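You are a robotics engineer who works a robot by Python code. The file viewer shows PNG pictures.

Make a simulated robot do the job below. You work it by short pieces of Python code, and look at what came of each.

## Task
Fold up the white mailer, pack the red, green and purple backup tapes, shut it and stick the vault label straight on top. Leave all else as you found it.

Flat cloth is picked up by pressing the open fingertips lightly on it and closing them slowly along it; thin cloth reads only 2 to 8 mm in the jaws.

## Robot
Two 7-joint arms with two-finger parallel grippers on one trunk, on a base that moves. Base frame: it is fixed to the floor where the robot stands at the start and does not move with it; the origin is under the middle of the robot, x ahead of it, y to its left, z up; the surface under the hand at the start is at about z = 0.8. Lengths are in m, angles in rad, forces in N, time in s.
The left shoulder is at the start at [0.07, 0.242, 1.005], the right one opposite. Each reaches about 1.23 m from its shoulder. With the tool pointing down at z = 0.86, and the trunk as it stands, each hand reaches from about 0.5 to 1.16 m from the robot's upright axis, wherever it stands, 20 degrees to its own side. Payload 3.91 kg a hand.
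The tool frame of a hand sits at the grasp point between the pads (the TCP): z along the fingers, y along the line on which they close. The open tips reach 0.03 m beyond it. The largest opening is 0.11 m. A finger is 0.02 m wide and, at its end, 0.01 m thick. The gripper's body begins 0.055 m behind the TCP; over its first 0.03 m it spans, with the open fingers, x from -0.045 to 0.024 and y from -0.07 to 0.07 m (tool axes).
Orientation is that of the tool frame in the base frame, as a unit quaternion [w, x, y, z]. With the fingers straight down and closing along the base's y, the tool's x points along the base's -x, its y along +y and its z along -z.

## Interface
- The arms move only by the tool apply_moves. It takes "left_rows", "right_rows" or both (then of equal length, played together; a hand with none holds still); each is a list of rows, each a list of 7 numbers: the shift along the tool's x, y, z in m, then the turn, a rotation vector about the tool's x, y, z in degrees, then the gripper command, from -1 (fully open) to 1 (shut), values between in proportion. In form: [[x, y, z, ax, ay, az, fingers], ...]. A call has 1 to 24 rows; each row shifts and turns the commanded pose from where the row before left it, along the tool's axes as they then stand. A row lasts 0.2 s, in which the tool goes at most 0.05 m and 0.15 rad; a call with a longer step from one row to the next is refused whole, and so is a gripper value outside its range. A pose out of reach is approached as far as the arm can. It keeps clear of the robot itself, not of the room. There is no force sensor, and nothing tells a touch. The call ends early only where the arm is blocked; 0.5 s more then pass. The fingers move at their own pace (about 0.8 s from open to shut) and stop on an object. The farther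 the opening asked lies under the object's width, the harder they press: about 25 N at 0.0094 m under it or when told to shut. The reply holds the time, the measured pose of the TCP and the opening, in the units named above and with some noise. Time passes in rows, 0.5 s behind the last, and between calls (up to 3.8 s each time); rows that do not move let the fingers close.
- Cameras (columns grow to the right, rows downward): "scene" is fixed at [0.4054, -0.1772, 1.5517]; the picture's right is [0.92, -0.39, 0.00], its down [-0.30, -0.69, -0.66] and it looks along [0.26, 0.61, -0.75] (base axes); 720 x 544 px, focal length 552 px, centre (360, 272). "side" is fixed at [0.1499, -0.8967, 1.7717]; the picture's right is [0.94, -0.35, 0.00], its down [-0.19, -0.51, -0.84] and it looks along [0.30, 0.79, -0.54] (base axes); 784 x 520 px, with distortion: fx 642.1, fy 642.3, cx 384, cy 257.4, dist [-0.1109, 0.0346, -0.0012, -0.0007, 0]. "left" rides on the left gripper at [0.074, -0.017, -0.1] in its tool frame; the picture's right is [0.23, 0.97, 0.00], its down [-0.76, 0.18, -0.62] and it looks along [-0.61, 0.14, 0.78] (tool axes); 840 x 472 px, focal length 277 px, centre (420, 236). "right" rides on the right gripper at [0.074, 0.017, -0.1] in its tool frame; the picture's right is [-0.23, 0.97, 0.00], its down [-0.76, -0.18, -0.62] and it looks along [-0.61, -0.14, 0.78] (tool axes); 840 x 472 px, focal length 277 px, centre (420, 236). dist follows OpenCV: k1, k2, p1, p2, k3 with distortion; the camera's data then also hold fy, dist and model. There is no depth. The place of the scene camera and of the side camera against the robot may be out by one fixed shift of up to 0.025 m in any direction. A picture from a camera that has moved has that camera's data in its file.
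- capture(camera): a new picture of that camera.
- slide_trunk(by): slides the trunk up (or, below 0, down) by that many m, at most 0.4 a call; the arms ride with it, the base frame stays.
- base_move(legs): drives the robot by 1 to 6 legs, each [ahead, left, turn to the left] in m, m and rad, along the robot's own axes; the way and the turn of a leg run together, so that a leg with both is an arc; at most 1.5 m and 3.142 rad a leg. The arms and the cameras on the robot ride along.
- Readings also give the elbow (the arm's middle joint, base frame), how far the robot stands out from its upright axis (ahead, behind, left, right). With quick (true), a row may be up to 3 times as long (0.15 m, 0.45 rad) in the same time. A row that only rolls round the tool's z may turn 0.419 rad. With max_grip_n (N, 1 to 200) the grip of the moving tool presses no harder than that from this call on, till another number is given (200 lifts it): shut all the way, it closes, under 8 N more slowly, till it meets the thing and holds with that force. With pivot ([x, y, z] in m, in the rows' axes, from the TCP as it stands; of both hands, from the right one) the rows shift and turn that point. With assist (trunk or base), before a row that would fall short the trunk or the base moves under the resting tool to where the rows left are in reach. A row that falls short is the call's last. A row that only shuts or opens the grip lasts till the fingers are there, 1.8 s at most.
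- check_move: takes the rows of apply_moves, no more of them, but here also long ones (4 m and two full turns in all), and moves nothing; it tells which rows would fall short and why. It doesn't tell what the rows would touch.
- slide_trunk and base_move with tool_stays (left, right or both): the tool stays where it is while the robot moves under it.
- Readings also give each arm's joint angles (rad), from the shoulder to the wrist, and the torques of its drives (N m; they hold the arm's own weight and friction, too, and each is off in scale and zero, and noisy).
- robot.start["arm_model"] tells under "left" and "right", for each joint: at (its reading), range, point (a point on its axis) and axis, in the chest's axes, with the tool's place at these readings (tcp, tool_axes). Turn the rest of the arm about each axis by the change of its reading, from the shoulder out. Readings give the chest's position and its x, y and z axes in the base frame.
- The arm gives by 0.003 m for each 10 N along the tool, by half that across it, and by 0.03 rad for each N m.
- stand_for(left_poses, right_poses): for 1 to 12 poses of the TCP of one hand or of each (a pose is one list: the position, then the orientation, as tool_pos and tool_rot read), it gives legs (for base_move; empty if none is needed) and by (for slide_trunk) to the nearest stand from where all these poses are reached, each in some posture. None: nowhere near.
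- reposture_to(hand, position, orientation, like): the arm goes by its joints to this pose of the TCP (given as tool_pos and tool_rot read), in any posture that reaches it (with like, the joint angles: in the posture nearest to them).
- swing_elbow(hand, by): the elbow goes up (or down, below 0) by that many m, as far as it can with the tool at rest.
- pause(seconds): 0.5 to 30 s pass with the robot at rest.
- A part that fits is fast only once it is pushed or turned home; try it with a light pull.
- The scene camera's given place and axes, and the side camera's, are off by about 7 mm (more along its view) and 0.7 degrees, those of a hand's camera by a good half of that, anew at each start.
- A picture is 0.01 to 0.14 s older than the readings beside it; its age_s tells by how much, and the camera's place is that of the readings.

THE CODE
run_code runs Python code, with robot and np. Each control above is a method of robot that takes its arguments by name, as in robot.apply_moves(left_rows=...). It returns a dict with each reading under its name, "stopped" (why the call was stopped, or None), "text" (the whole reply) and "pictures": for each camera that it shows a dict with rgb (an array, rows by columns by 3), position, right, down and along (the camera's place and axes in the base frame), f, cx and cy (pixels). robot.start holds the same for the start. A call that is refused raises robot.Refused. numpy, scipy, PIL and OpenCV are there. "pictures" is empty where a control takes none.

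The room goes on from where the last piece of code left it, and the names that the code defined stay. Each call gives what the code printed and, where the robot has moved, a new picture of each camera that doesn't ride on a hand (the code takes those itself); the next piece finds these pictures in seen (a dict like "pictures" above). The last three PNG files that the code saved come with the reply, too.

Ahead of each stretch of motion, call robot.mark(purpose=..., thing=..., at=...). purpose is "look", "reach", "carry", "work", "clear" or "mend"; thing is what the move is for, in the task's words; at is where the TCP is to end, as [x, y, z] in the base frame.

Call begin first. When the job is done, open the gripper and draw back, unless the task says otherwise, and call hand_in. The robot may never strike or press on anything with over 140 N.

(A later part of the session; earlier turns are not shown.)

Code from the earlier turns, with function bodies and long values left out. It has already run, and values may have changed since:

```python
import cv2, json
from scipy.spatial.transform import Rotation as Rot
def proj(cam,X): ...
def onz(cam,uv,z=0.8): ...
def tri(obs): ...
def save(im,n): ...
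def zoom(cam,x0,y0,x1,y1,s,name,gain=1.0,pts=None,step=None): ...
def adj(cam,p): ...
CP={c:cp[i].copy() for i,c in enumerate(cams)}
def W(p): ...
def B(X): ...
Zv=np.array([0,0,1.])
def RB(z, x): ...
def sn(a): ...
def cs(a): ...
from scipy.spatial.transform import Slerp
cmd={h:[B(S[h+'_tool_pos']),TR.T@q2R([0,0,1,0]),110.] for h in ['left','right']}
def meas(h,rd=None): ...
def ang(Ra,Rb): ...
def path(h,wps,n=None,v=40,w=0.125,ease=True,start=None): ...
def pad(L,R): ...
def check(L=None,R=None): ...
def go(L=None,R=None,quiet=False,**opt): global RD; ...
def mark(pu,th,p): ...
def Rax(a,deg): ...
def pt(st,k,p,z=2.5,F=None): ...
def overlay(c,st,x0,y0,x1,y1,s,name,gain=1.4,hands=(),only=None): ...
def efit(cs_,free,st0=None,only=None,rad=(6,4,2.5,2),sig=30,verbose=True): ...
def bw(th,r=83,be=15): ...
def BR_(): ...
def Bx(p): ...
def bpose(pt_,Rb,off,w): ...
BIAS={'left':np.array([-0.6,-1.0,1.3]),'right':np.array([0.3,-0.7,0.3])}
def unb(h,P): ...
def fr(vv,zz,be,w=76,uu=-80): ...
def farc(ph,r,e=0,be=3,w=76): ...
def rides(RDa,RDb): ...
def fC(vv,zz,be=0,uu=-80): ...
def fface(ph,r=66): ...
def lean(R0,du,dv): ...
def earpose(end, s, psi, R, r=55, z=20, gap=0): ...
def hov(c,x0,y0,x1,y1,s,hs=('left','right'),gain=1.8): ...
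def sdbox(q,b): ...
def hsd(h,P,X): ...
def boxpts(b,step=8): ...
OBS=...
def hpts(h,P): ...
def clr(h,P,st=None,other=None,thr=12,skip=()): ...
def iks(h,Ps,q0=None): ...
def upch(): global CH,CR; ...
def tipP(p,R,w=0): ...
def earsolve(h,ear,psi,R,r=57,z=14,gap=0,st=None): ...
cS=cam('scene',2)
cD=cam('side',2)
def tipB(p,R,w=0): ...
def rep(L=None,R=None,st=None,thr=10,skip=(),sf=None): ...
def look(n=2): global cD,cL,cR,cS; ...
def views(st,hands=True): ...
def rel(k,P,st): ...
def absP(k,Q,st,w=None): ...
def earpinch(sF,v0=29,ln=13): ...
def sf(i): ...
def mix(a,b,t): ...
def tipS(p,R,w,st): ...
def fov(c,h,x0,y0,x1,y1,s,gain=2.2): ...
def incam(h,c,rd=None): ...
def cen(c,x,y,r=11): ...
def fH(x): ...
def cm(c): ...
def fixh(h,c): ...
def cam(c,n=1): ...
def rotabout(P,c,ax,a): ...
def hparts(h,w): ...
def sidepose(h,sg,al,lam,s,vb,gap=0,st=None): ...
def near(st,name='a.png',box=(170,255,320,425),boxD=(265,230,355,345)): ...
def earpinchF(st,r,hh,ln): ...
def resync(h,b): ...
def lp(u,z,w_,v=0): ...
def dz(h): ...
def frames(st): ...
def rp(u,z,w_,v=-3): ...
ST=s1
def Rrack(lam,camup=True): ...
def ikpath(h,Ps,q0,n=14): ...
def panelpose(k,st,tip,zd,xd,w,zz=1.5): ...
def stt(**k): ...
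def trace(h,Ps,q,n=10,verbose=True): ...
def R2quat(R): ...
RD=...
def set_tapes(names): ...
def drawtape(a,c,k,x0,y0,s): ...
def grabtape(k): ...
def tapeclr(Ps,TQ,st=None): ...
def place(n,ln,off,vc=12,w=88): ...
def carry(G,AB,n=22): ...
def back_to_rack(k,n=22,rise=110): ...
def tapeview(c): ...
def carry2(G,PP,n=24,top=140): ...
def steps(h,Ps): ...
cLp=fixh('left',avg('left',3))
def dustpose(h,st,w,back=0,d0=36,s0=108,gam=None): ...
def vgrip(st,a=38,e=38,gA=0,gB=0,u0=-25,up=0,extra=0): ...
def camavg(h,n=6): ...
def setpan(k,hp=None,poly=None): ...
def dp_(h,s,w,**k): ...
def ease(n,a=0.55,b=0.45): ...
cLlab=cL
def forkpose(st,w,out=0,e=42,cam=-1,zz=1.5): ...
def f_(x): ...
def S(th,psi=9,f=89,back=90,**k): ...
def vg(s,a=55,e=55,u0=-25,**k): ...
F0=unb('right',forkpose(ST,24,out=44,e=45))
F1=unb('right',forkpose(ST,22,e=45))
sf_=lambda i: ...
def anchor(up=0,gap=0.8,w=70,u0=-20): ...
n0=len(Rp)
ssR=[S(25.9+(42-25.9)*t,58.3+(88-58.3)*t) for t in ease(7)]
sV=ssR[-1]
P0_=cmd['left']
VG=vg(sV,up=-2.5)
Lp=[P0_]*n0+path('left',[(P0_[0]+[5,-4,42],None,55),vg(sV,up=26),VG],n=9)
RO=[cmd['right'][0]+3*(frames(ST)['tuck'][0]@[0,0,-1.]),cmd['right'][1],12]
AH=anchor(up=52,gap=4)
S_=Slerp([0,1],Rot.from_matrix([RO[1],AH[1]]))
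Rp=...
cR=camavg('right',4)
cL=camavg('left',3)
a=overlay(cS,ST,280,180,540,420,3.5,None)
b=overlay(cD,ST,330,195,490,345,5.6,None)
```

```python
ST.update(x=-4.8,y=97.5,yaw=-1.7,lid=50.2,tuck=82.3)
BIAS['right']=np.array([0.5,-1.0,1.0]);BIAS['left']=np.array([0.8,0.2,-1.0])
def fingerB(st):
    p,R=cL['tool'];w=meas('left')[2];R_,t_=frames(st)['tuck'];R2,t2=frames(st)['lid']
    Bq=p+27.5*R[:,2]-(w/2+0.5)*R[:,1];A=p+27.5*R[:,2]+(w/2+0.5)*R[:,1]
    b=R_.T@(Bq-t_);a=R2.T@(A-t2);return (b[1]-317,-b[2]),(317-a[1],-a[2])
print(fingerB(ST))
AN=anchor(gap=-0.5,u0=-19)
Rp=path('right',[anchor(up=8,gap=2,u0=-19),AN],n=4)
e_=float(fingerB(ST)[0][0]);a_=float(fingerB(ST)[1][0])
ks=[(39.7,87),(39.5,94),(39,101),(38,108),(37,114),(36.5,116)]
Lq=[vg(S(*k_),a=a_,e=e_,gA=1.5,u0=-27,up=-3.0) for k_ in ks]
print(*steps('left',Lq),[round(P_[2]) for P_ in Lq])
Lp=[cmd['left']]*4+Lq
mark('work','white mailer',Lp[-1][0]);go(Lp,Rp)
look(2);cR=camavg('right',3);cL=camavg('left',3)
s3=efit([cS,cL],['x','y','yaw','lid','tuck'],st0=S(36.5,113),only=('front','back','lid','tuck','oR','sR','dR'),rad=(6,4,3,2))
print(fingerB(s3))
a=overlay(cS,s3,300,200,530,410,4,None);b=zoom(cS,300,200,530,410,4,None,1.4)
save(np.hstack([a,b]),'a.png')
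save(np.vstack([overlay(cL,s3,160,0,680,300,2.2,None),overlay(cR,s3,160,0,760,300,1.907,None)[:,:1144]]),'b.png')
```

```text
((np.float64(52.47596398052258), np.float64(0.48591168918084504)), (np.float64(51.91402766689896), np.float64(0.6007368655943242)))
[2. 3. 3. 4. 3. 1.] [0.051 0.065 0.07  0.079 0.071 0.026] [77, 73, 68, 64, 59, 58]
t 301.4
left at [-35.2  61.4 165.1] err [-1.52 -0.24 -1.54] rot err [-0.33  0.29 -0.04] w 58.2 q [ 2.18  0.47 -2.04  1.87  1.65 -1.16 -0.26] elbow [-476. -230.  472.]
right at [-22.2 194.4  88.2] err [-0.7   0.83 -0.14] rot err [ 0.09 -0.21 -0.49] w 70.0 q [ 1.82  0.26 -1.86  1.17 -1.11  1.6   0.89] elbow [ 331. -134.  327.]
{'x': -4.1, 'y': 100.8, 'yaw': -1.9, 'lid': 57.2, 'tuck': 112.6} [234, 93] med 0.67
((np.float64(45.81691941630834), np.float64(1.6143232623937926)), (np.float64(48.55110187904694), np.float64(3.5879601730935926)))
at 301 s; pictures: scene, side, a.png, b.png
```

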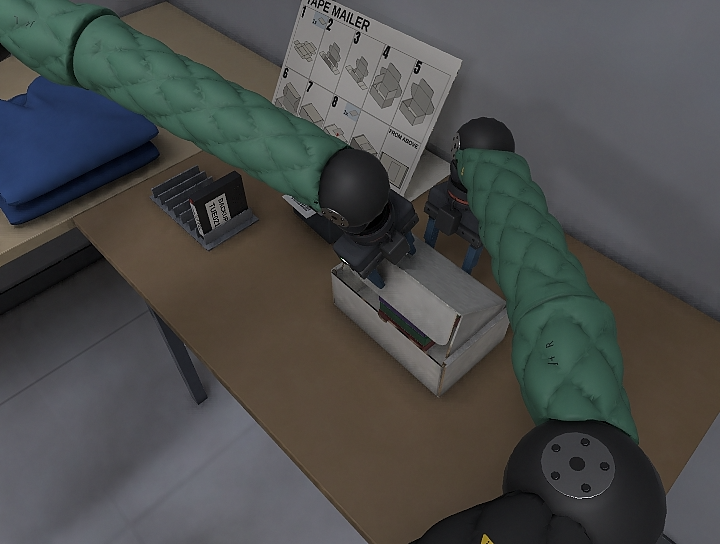

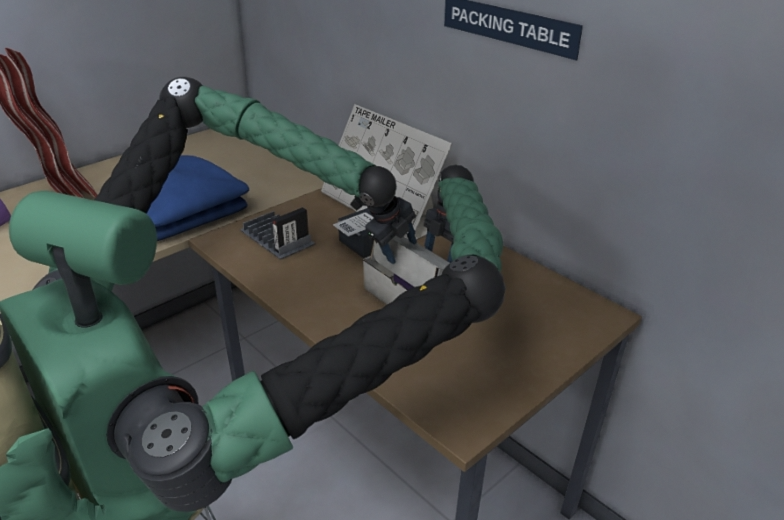

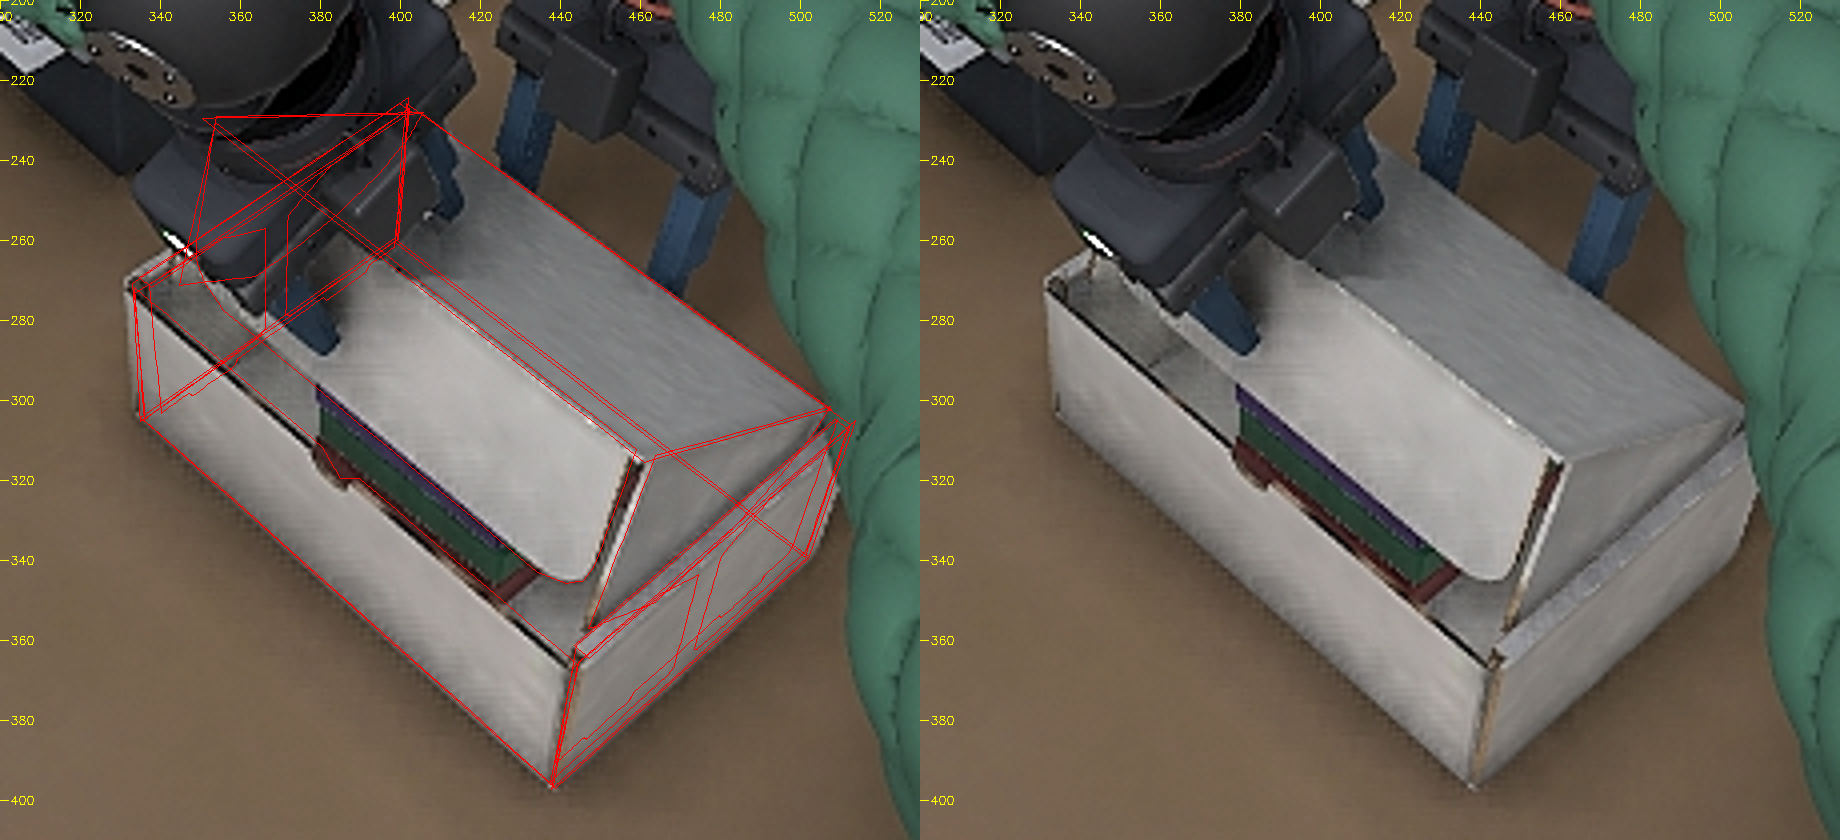

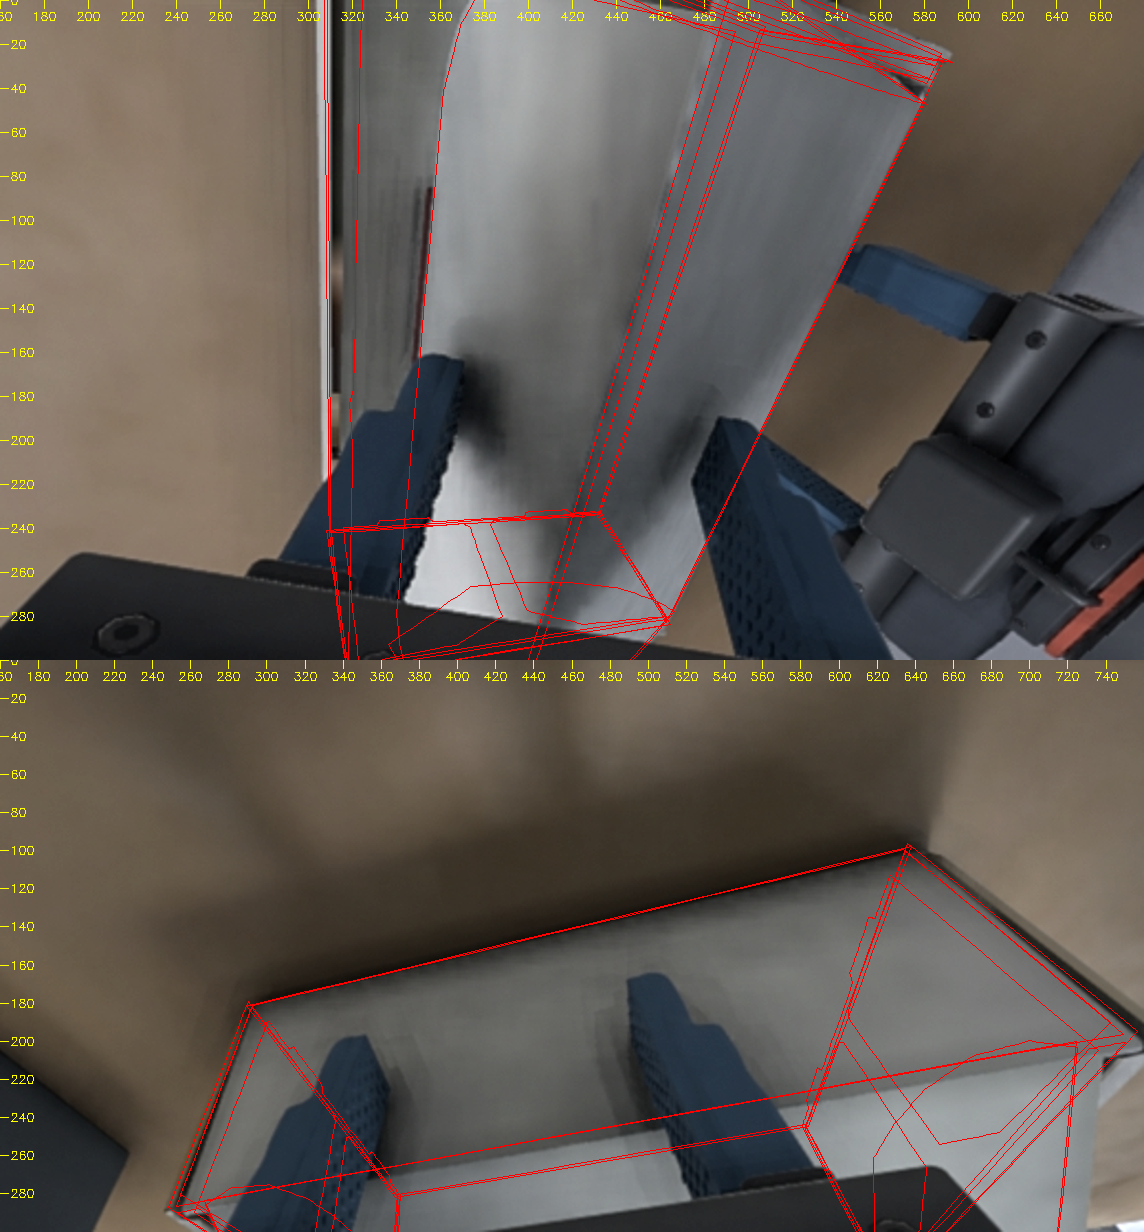

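```python
ST.update(x=-4.5,y=99.8,yaw=-1.8,lid=57,tuck=113)
BIAS['left']=np.array([0,0,-1.0])
Lq=[vg(S(*k_),a=49,e=47,gA=1.0,gB=0.3,u0=-27,up=-2.8) for k_ in [(30.5,113),(26.5,112),(23,110)]]
def pressA(th,ln,w,a=49,gap=0,u0=-27):
    s=S(th,100);F=frames(s);A=pt(s,'lid',(u0,317-a),z=-gap,F=F)
    R_=F['floor'][0]@RB((0,sn(ln),-cs(ln)),(-1,0,0))
    return unb('left',[A-R_[:,1]*(w/2+1.5)-28*R_[:,2],R_,w])
ln0=np.degrees(np.arcsin((BR_().T@Lq[-1][1])[1,2]));print(ln0)
Lq+=[pressA(23,ln0-7,58,gap=0.5),pressA(22.5,ln0-14,66,gap=0.5),pressA(21,ln0-21,78,gap=0.5),pressA(17,8,82,gap=0.3),pressA(11.5,6,82),pressA(6,5,82),pressA(2.5,4,82),pressA(1,4,82)]
print(*steps('left',Lq),[round(P_[2]) for P_ in Lq])
ths_=[30.5,26.5,23,23,22.5,21,17,11.5,6,2.5,1];ps_=[113,112,110,106,105,104,103,99,95,92,91]
rep(Lq,sf=lambda i:S(ths_[i],ps_[i]),thr=14)
```

```text
30.790610352327505
[10. 10.  8.  4.  4.  5.  7.  8.  9.  5.  3.] [0.034 0.062 0.045 0.122 0.122 0.122 0.031 0.035 0.017 0.017 0.   ] [55, 56, 57, 58, 66, 78, 82, 82, 82, 82, 82]
0 L [-32.  69. 132.] w55 ['lid/tip+ -0.2', 'tuck/tip- -0.6']
1 L [-33.  66. 124.] w56 ['lid/tip+ -0.2', 'tuck/tip- -0.7']
2 L [-33.  63. 117.] w57 ['front/tip- 9.8', 'lid/tip+ -0.2', 'tuck/tip- -0.7']
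3 L [-33.  60. 120.] w58 ['front/tip- 12.8', 'lid/tip+ 0.2', 'tuck/tip- 1.2']
4 L [-33.  54. 121.] w66 ['lid/tip+ 0.1', 'tuck/tip- 11.6']
5 L [-33.  46. 122.] w78 ['lid/tip+ -0.1']
6 L [-33.  41. 116.] w82 ['lid/tip+ -0.3']
7 L [-33.  38. 108.] w82 ['lid/tip+ -0.5']
8 L [-33.  37.  99.] w82 ['lid/tip+ -0.7']
9 L [-34.  36.  94.] w82 ['lid/tip+ -0.8']
10 L [-34.  36.  91.] w82 ['lid/tip+ -0.8']
at 301 s; pictures: none, as the robot has not moved
```

```python
w0=cmd['left'][2]
for i in range(4): Lq[i][2]=w0
mark('work','white mailer',Lq[-1][0]);go(Lq)
ST.update(S(1,91))
look(3);cR=camavg('right',3);cL=camavg('left',3)
print((cL['tool'][0]-cmd['left'][0]).round(2),np.round(RD['left_joint torques'],1))
a=overlay(cS,ST,300,200,530,410,4,None);b=zoom(cS,300,200,530,410,4,None,1.4)
save(np.hstack([a,b]),'a.png')
save(np.vstack([overlay(cL,ST,160,0,760,300,2.2,None,only=('lid','front','sL','sR')),overlay(cR,ST,160,100,760,330,2.2,None,only=('lid','back'))]),'b.png')
```

```text
t 303.9
left at [-34.3  34.1 120.5] err [-0.75  0.26 -0.71] rot err [ 0.29  0.08 -0.03] w 82.1 q [ 2.09  0.46 -2.01  1.81  1.91 -1.27 -0.4 ] elbow [-472. -210.  437.]
right at [-22.3 194.   88.1] err [-0.85  0.46 -0.24] rot err [-0.02 -0.18 -0.38] w 70.0 q [ 1.83  0.26 -1.86  1.17 -1.11  1.6   0.89] elbow [ 332. -131.  321.]
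[ 0.28 -1.08 -1.85] [41.4  0.2 16.2 -5.3  0.2 -0.  -0.4]
at 304 s; pictures: scene, side, a.png, b.png
```

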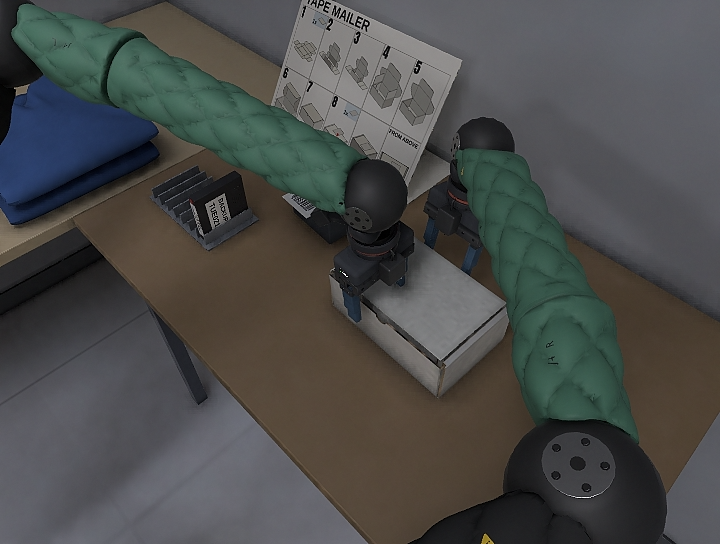

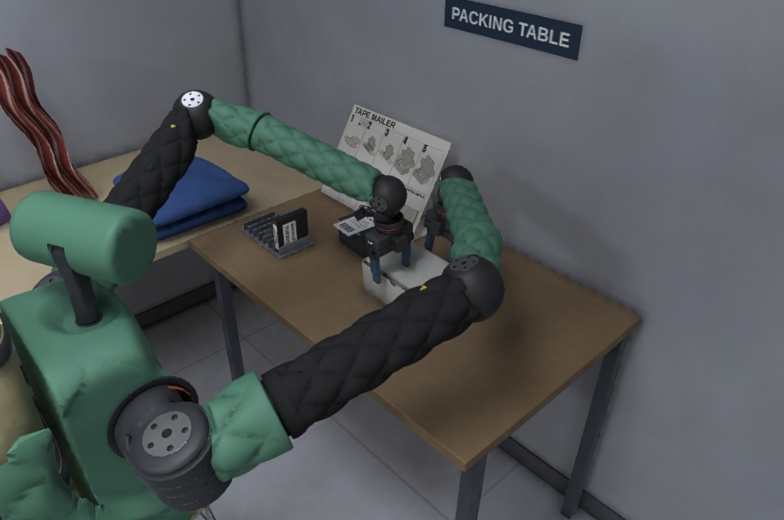

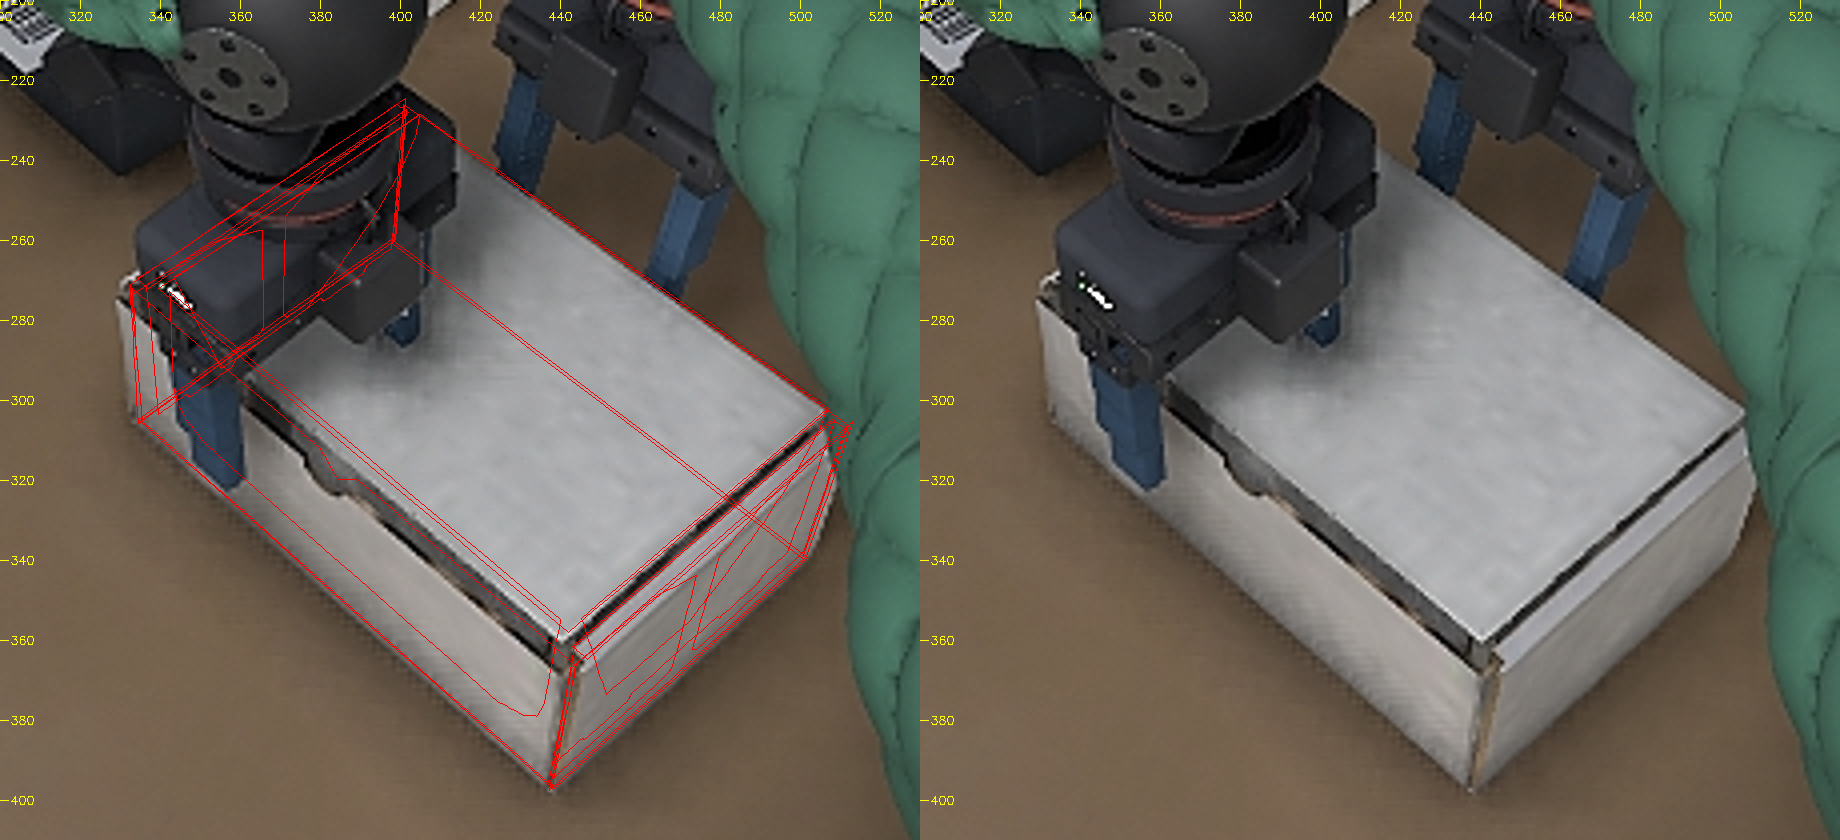

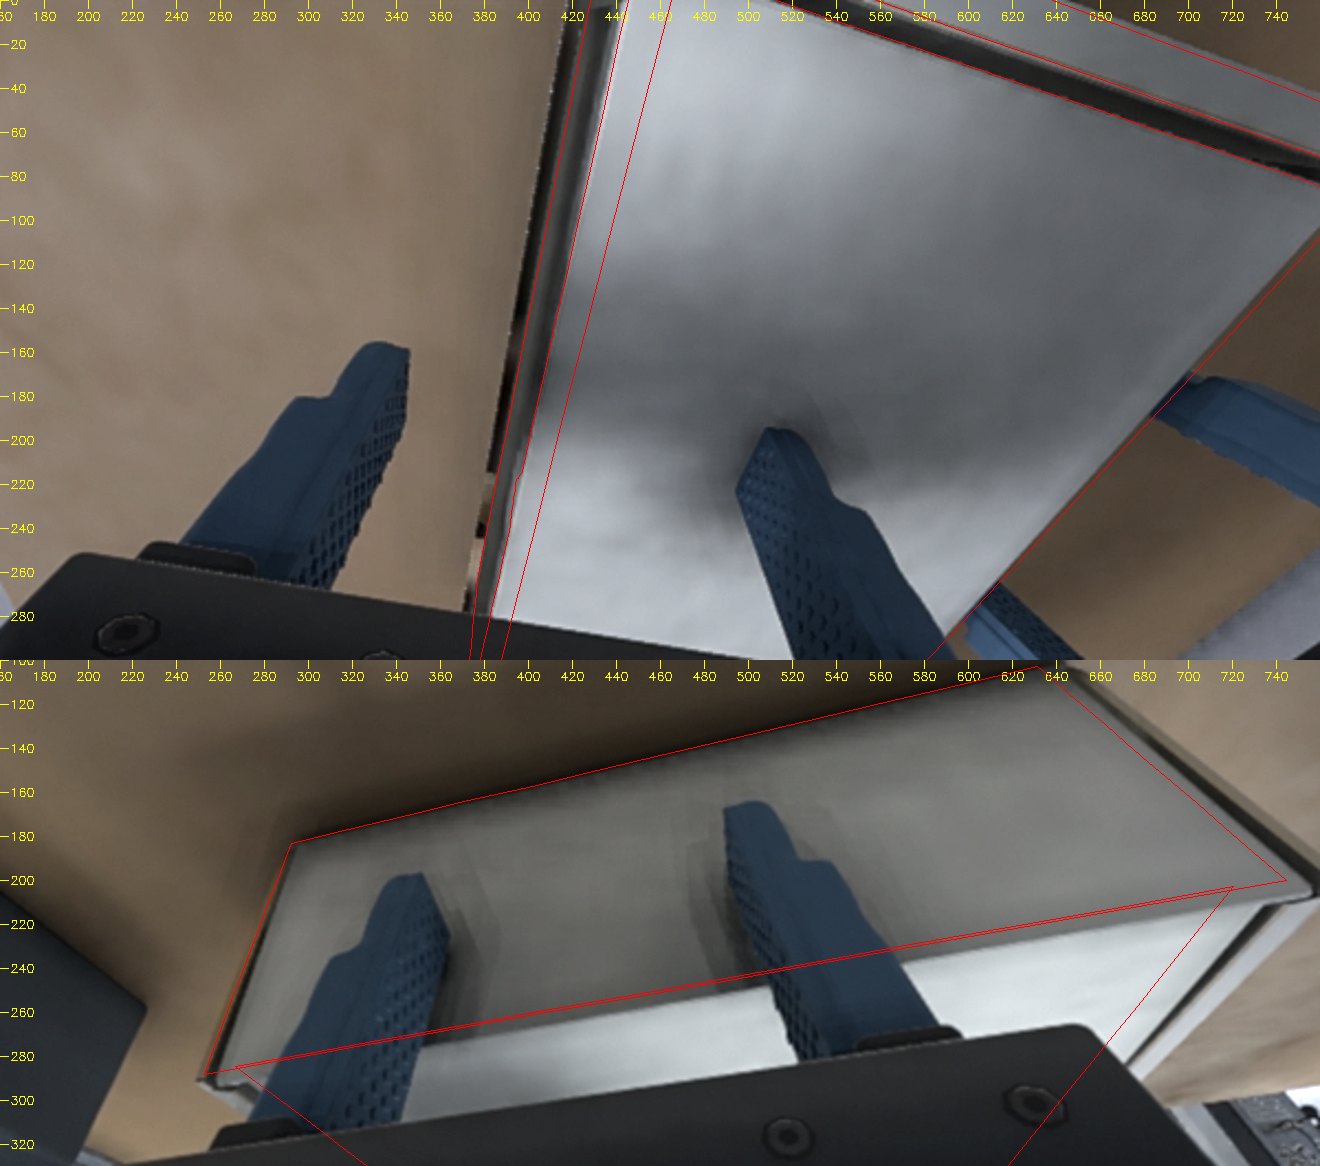

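```python
def zerr(h,n=6): return (np.mean([cam(h)['tool'][0] for i in range(n)],0)-cmd[h][0]).round(2)
print(zerr('left'))
P0_=cmd['left']
go([[P0_[0]+[0,0,-2.5],P0_[1],P0_[2]],[P0_[0]+[0,0,-4.5],P0_[1],P0_[2]]],quiet=True)
print(zerr('left'),np.round(RD['left_joint torques'],1))
b0=zoom(cS,400,290,520,410,7,None,1.4)
look(3);cR=camavg('right',3);cL=camavg('left',3)
b=zoom(cS,400,290,520,410,7,None,1.4)
save(np.hstack([b0,b]),'a.png')
save(np.vstack([zoom(cL,300,0,840,300,2.4,None,1.3),zoom(cR,220,180,760,330,2.4,None,1.3)]),'b.png')
```

```text
[ 0.28 -1.08 -1.85]
[ 0.42  0.24 -1.2 ] [41.9 -0.7 17.6 -6.7  0.2  0.2 -0.3]
at 305 s; pictures: scene, side, a.png, b.png
```

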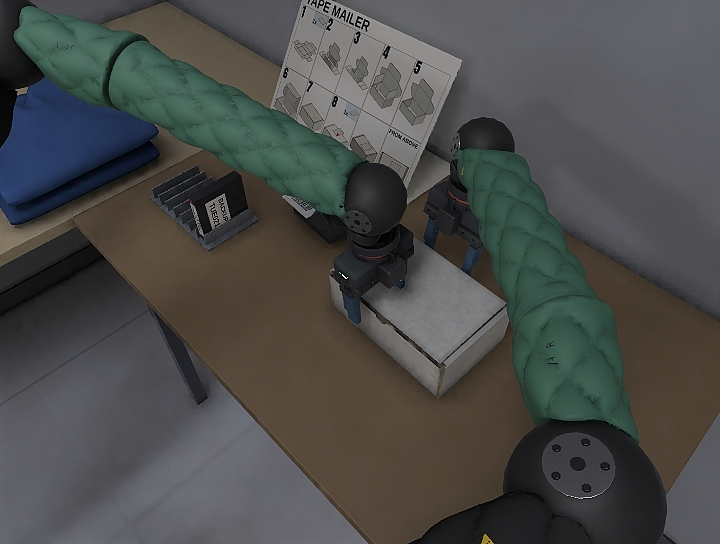

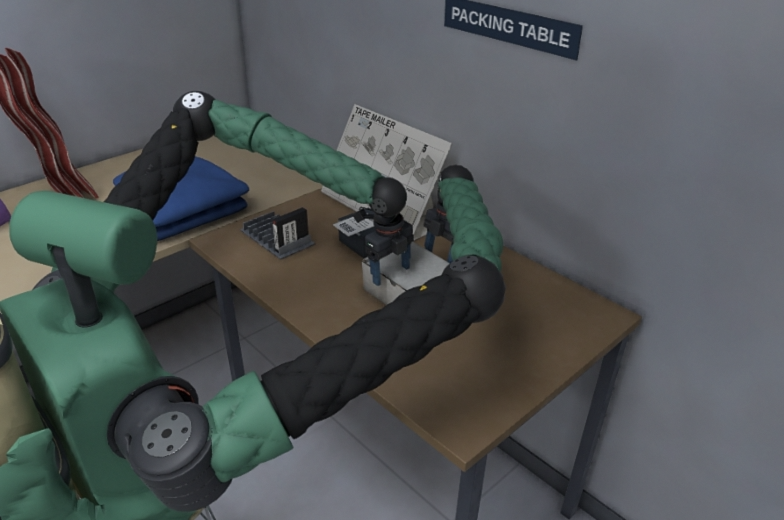

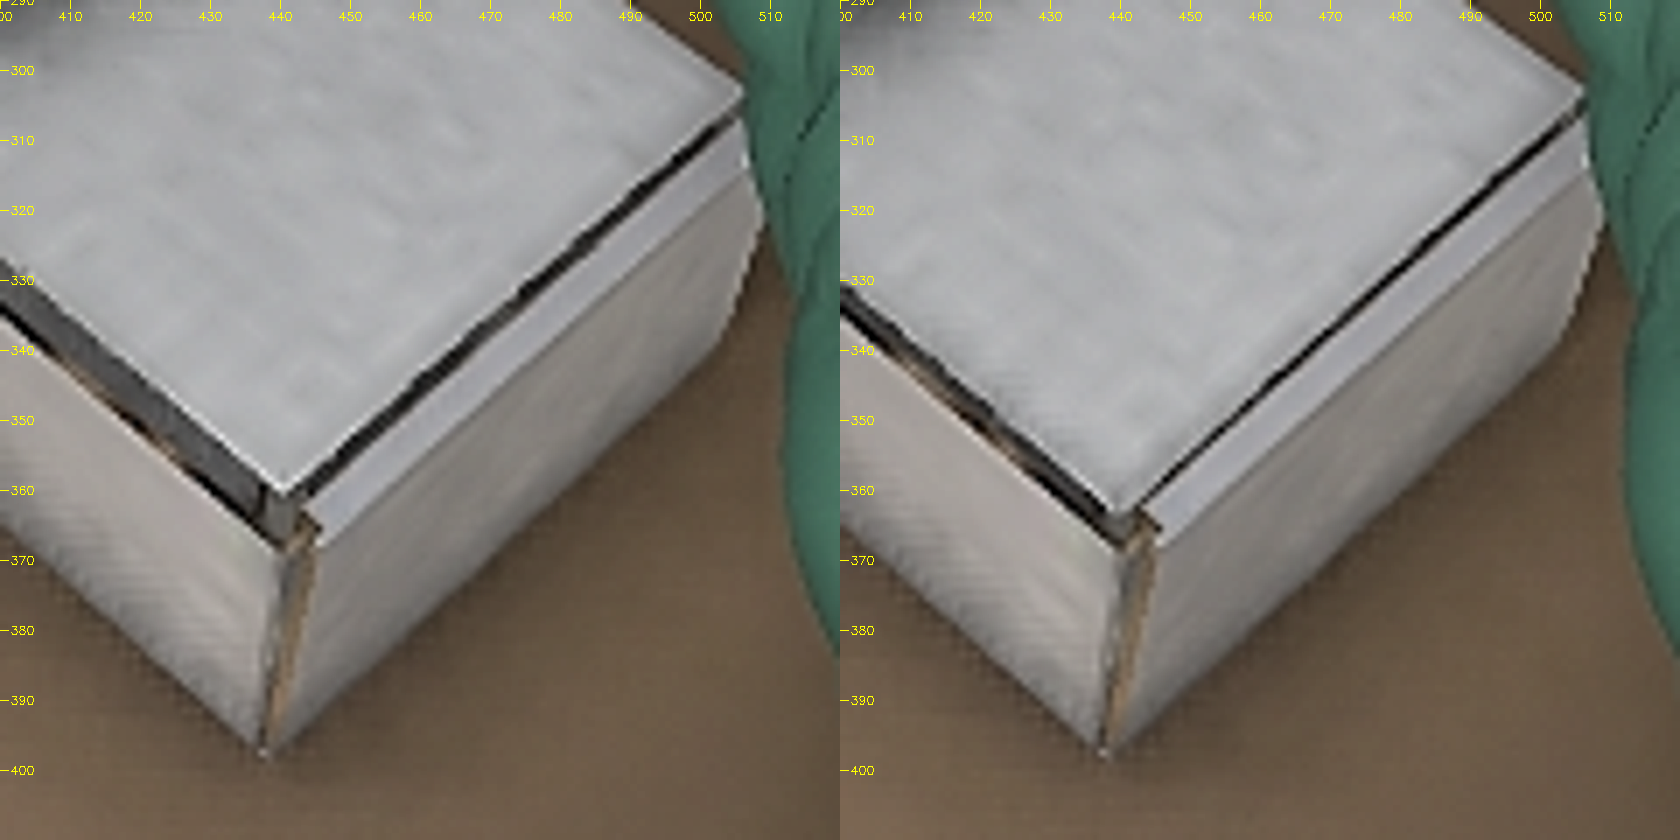

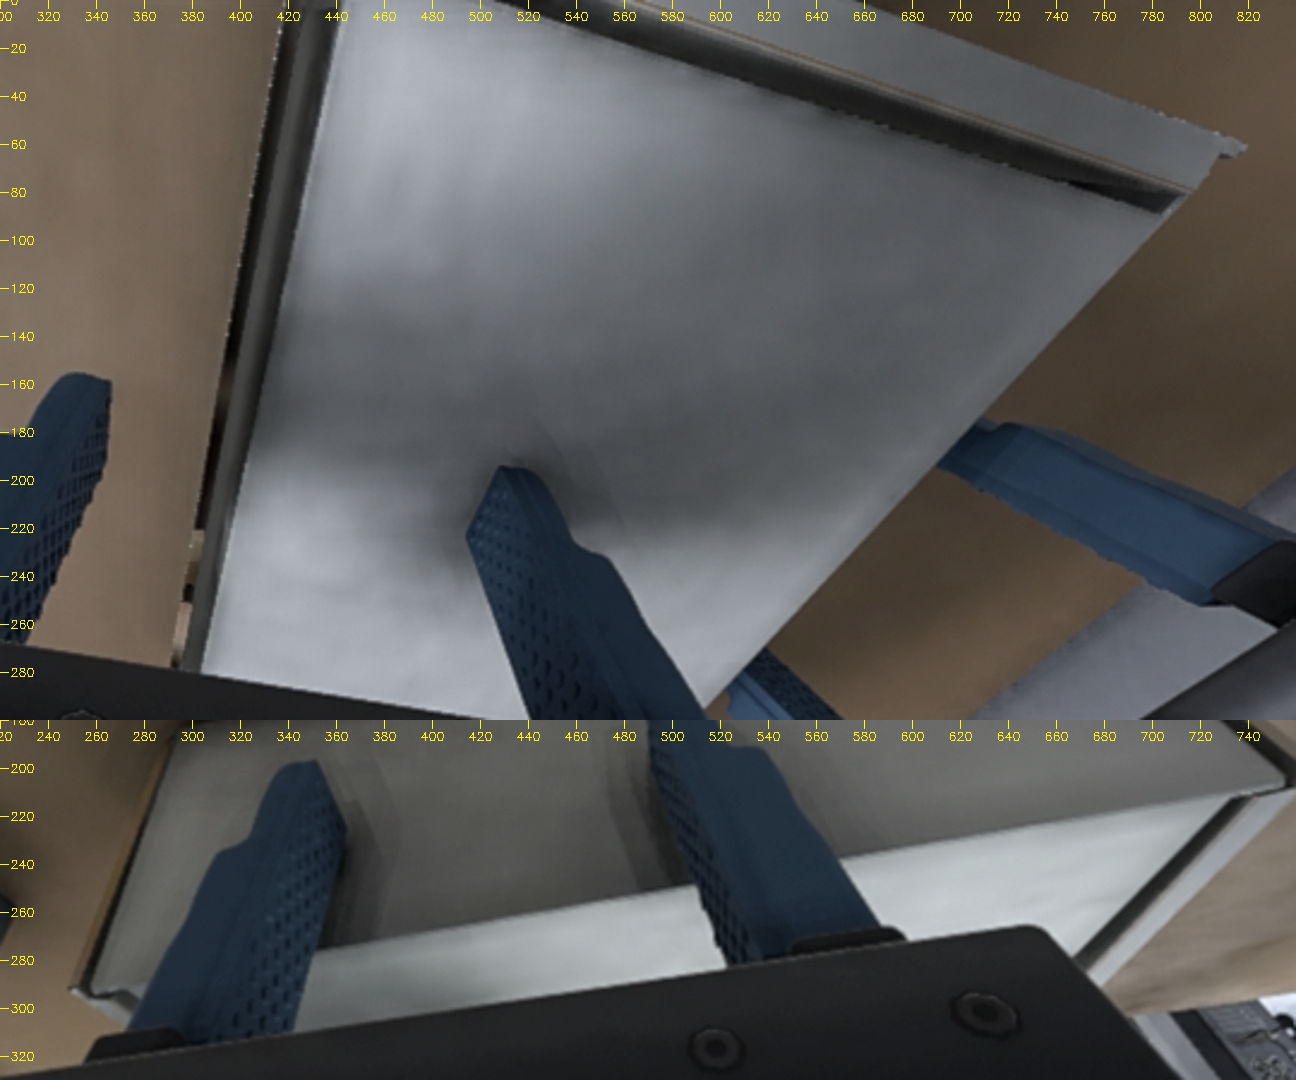

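```python
a=zoom(cLlab,500,100,680,230,6,None,1.3,step=10)
b=zoom(cLp,630,290,840,350,5.14,None,1.3,step=10)
cS0=adj(robot.start['pictures']['scene'],CP['scene'])
c_=zoom(cS0,270,155,380,235,7,None,1.3,step=10)
save(np.vstack([a[:,:1078],b[:,:1078]]),'a.png');save(c_,'b.png')
print(B(cLlab['position']).round(1),B(cLp['position']).round(1))
```

```text
[-70.2  -6.  288.3] [ 13.9 -64.5 132.3]
at 305 s; pictures: a.png, b.png
```

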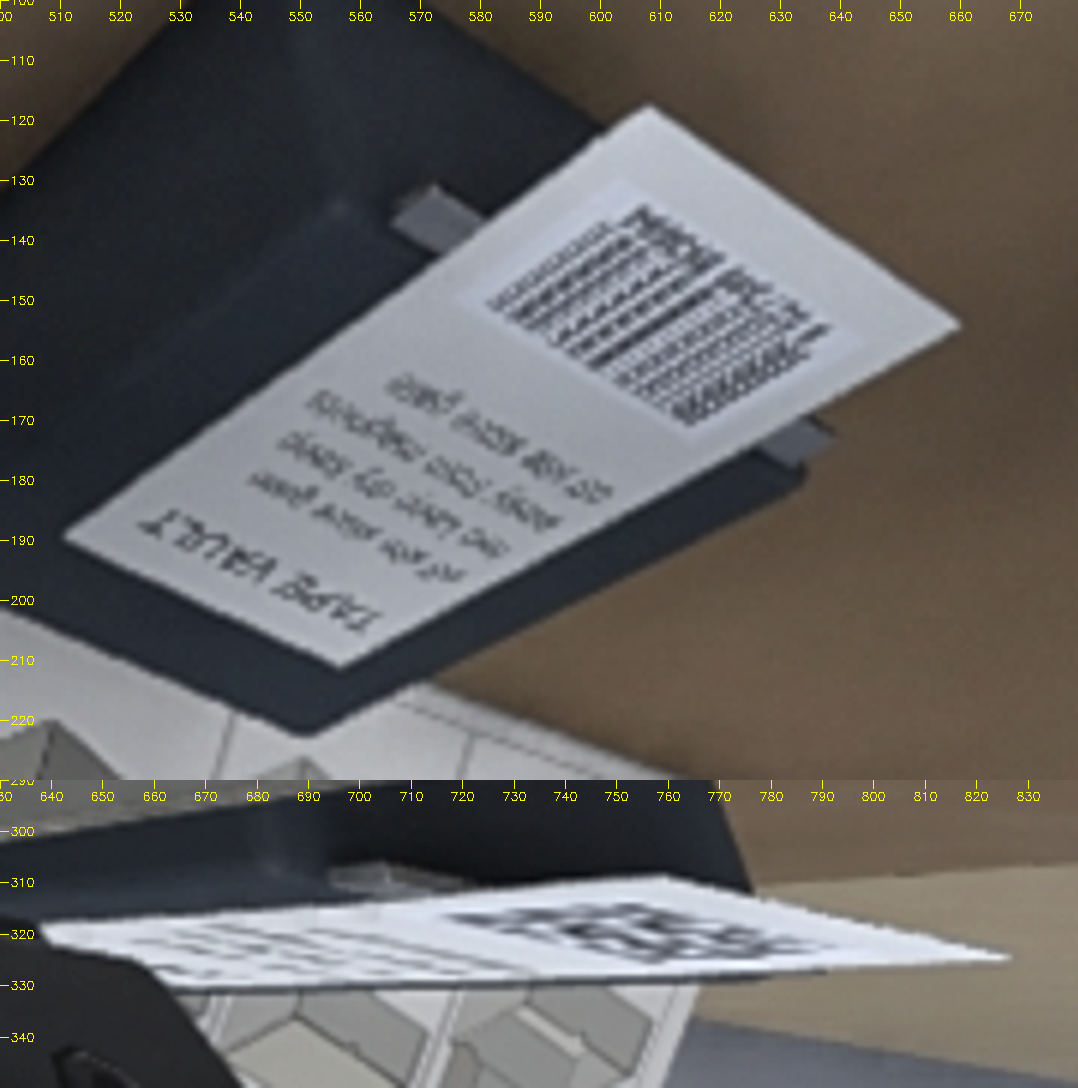

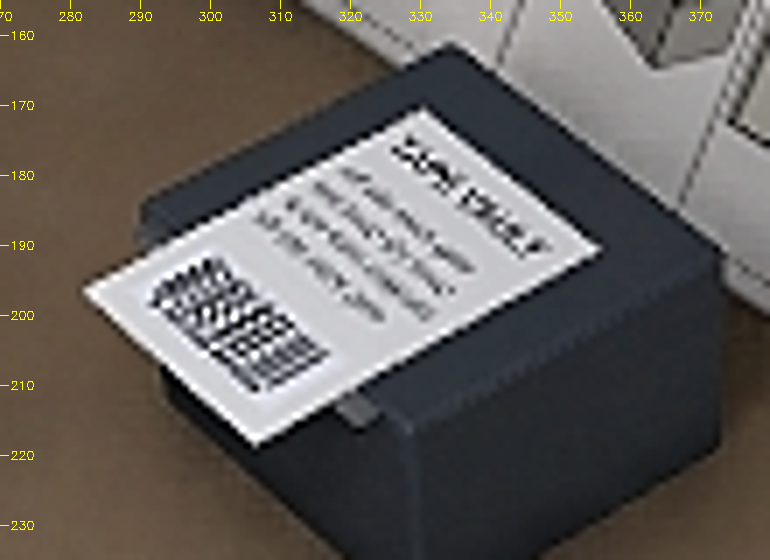

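```python
cL0=fixh('left',robot.start['pictures']['left']) if False else None
OB={'NR':[(cLlab,(608.3,117.2)),(cLp,(759.7,308.8)),(cS0,(306.6,219))],
'NL':[(cLlab,(660.3,154.2)),(cLp,(827.5,324.7)),(cS0,(281.7,196.6))],
'FR':[(cLlab,(510.3,189.3)),(cS0,(356,190.4))],
'FL':[(cLlab,(556.5,211.3)),(cS0,(330.3,170.6))],
'plateR_front':[(cLlab,(572.5,131.5)),(cLp,(706,306.5)),(cS0,(321,215.5))],
'dispFRtop':[(cLlab,(556,134)),(cLp,(683,305)),(cS0,(328.5,215.5))]}
LB={}
for k,o_ in OB.items():
    X,e=tri(o_);LB[k]=B(X);print(k,B(X).round(1),e)
    if len(o_)==3: X,e=tri(o_[:2]);print('    hand only',B(X).round(1),e)
for z_ in (72,76):
    print(z_,[B(onz(cLlab,uv,0.8+z_/1000)).round(1).tolist()[:2] for uv in [(608.3,117.2),(660.3,154.2),(510.3,189.3),(556.5,211.3),(581,136.5),(634,169.5)]])
```

```text
NR [-258.9   84.7   75.7] [array([2.3, 0.3]), array([-2.1, -0.2]), array([0.3, 0.5])]
    hand only [-257.4   84.2   76. ] [array([ 1.7, -0.6]), array([-2.6, -0.1])]
NL [-337.1   91.5   75.1] [array([2.5, 0.8]), array([-2.1, -0.7]), array([0.5, 0.6])]
    hand only [-333.8   90.4   76. ] [array([ 1.7, -0.5]), array([-2.8, -0.2])]
FR [-247.7  197.4   80.3] [array([1.1, 1.3]), array([0.5, 0.9])]
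FL [-342.4  218.7   63.2] [array([ 1.2, -0.3]), array([ 0.8, -0.1])]
plateR_front [-249.   110.4   72.8] [array([2.6, 1.1]), array([-2. ,  0.1]), array([0.5, 1. ])]
    hand only [-246.5  109.1   73.2] [array([ 1.8, -0.6]), array([-2.6, -0. ])]
dispFRtop [-239.6  120.    72. ] [array([2.5, 1.6]), array([-1.9,  0.2]), array([0.4, 1.3])]
    hand only [-236.7  118.2   72.5] [array([ 1.7, -0.6]), array([-2.4,  0. ])]
72 [[-260.3, 86.9], [-338.0, 93.3], [-252.3, 204.3], [-331.0, 211.3], [-257.8, 111.6], [-337.8, 117.6]]
76 [[-256.8, 85.2], [-333.1, 91.4], [-248.9, 200.4], [-326.2, 207.2], [-254.4, 109.4], [-332.8, 115.3]]
at 305 s; pictures: none, as the robot has not moved
```

```python
ST.update(S(0,90))
LYAW=-4.6;LD=np.array([sn(4.6),cs(4.6),0]);LX=np.array([cs(4.6),-sn(4.6),0]);LN=np.array([-297.3,88.0,75.7])
def Rlab(yaw,beta): return Rax(Zv,yaw)@RB((0,cs(beta),-sn(beta)),(-1,0,0))
def labgrip(ins,w,yaw=0.5,beta=5,off=8,dz_=0): 
    R_=Rlab(yaw,beta);return tipP(LN+off*LX+ins*np.array([-sn(yaw),cs(yaw),0])+[0,0,dz_],R_,w)
print(clr('left',labgrip(18,22),thr=30))
P0_=cmd['left'];PG=labgrip(-22,24,dz_=1)
S_=Slerp([0,1],Rot.from_matrix([P0_[1],PG[1]]))
Lp=path('left',[(P0_[0]+[0,-6,42],P0_[1],82),(np.array([-120,0,168.]),S_(0.35).as_matrix(),55),(np.array([-240,10,135.]),S_(0.8).as_matrix(),30),(PG[0]+[8,-6,18],S_(0.98).as_matrix(),24),PG],n=16,w=0.135,v=35)
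RV=RB((0,0,-1),(0,1,0))
RH=unb('right',tipB((0,55,165),RV,36))
Rp=[cmd['right']]*2+path('right',[(cmd['right'][0]+[0,12,70],None,55),RH],n=8)
print(*steps('left',Lp),sep='\n');rep(Lp,Rp,thr=22);check(Lp,Rp)
K=iks('left',Lp)
for k_ in K[::4]+[K[-1]]: print(k_[0].round(2),k_[3].round(0))
trace('left',[PG,labgrip(18,0),tipB((8,-39,106),Rlab(5,8),0)],K[-1][0]);
```

```text
['rack/cam 27.5', 'tapes/cam 18.6', 'disp/tip- 13.9', 'label/tip- 5.5', 'table 15.2']
[20. 23. 11. 21. 25. 25. 21. 21. 22. 22. 22. 22. 22. 26. 26. 13.]
[0.    0.005 0.109 0.109 0.109 0.109 0.109 0.109 0.109 0.109 0.109 0.109 0.109 0.109 0.089 0.017]
0 L [-34.  34. 107.] w82 ['lid/tip+ 15.9'] | R [-22. 187.  59.] w70 ['back/tip- -1.4', 'lid/fin- 4.5', 'stack/tip+ 15.0']
1 L [-34.  30. 129.] w82 [] | R [-22. 187.  59.] w70 ['back/tip- -1.4', 'lid/fin- 4.5', 'stack/tip+ 15.0']
2 L [-41.  27. 133.] w76 [] | R [-22. 192.  72.] w68 ['back/tip- 3.0', 'lid/tip- 6.4', 'stack/tip+ 20.6']
3 L [-60.  22. 137.] w70 [] | R [-22. 197.  94.] w64 ['back/tip- 9.0', 'lid/tip- 8.6']
4 L [-84.  17. 139.] w64 [] | R [-22. 199. 113.] w59 []
5 L [-109.   15.  142.] w58 [] | R [-22. 199. 128.] w55 []
6 L [-130.   17.  143.] w53 [] | R [-20. 196. 141.] w50 []
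7 L [-150.   21.  143.] w49 [] | R [-14. 184. 152.] w44 []
8 L [-171.   24.  141.] w44 [] | R [ -7. 165. 161.] w39 []
9 L [-192.   28.  137.] w40 [] | R [ -3. 156. 164.] w36 []
10 L [-213.   32.  132.] w36 [] | R [ -3. 156. 164.] w36 []
11 L [-233.   36.  126.] w32 [] | R [ -3. 156. 164.] w36 []
12 L [-252.   42.  119.] w28 [] | R [ -3. 156. 164.] w36 []
13 L [-270.   52.  106.] w26 [] | R [ -3. 156. 164.] w36 []
14 L [-285.   62.   88.] w24 [] | R [ -3. 156. 164.] w36 []
15 L [-289.   65.   77.] w24 ['tapes/cam 21.1', 'label/tip- 21.8', 'table 16.2'] | R [ -3. 156. 164.] w36 []
every row is in reach
[ 2.06  0.47 -1.96  1.78  1.91 -1.32 -0.41] [-473. -201.  424.]
[ 2.09  0.63 -1.9   2.02  1.54 -1.29 -0.22] [-548. -243.  420.]
[ 2.02  0.85 -1.89  2.24  0.97 -1.28 -0.06] [-642. -296.  358.]
[ 1.79  1.06 -1.86  2.33  0.28 -1.24  0.05] [-710. -353.  257.]
[ 1.57  1.11 -1.81  2.28 -0.14 -1.18  0.17] [-726. -374.  195.]
   [-289.   65.   77.] [ 1.48  1.12 -1.71  2.28 -0.14 -1.18  0.12] e 0.0000 m 0.24 [-728. -378.  174.]
   [-289.  105.   76.] [ 1.41  1.08 -1.61  2.19 -0.13 -1.12  0.08] e 0.0000 m 0.32 [-717. -363.  156.]
   [  2.  61. 106.] [ 1.4   0.5  -1.53  2.14 -0.02 -1.7  -0.03] e 0.0000 m 0.31 [-486. -162.  119.]
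at 305 s; pictures: scene, side
```

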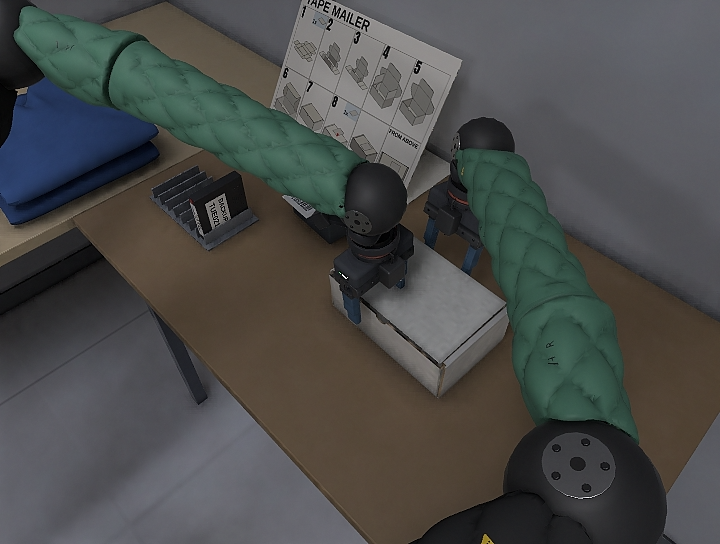

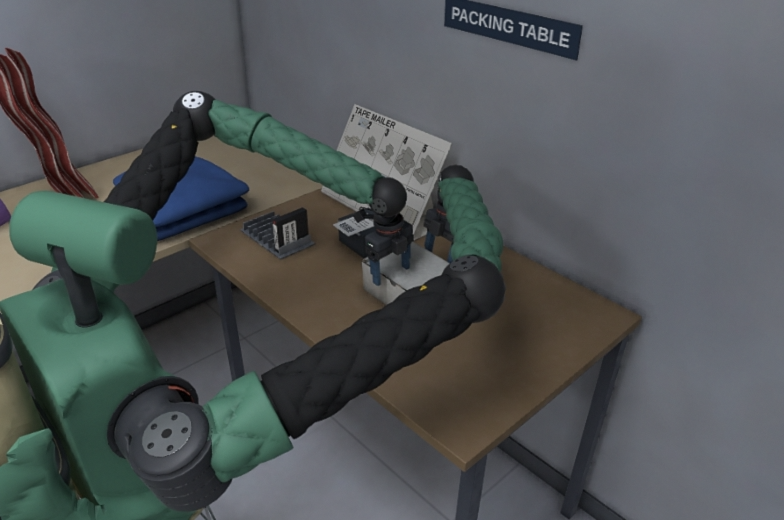

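```python
mark('reach','vault label',PG[0]);go(Lp,Rp)
look(3);cR=camavg('right',4);cL=camavg('left',5)
for h,c in (('left',cL),('right',cR)): print(h,(c['tool'][0]-cmd[h][0]).round(2),np.degrees(Rot.from_matrix(c['tool'][1]@cmd[h][1].T).as_rotvec()).round(2))
s3=efit([cS,cR],['x','y','yaw','lid','front'],only=('front','back','lid','oR','sR','sL'),rad=(6,4,3,2))
save(np.hstack([overlay(cS,s3,270,150,530,410,3.4,None,only=('front','back','lid','oR','sR','sL')),zoom(cS,270,150,530,410,3.4,None,1.4)]),'a.png')
a=zoom(cL,220,0,620,300,3,None,1.3)
Q=np.array([LN-38.7*LX,LN+38.7*LX,LN+38.7*LX+115.5*LD,LN-38.7*LX+115.5*LD]);cv2.polylines(a,[((proj(cL,W(Q))-[220,0])*3).round().astype(np.int32)],True,(255,0,0),1)
save(a,'b.png');save(overlay(cR,s3,100,0,760,330,2,None,only=('front','back','lid','sR','sL')),'c.png')
```

```text
t 309.2
left at [-287.9   35.9   79.1] err [ 0.94  0.42 -0.21] rot err [-0.28  0.13 -0.18] w 23.8 q [ 1.88  1.06 -2.15  2.3  -0.13 -1.21  0.32] elbow [-715. -362.  270.]
right at [ -4.8 154.7 194.5] err [-1.56 -1.12  0.5 ] rot err [ 0.04 -0.36 -0.28] w 36.1 q [ 1.98  0.36 -1.84  1.39 -1.18  1.53  1.  ] elbow [ 386. -168.  398.]
left [ 0.31 -0.65  0.58] [-0.18 -0.15  0.01]
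right [-0.38 -0.38  1.2 ] [ 0.07 -0.33 -0.41]
{'x': -6.2, 'y': 97.7, 'yaw': -1.6, 'lid': 89.5, 'front': 89.6} [214, 195] med 0.54
at 309 s; pictures: scene, side, a.png, b.png, c.png
```

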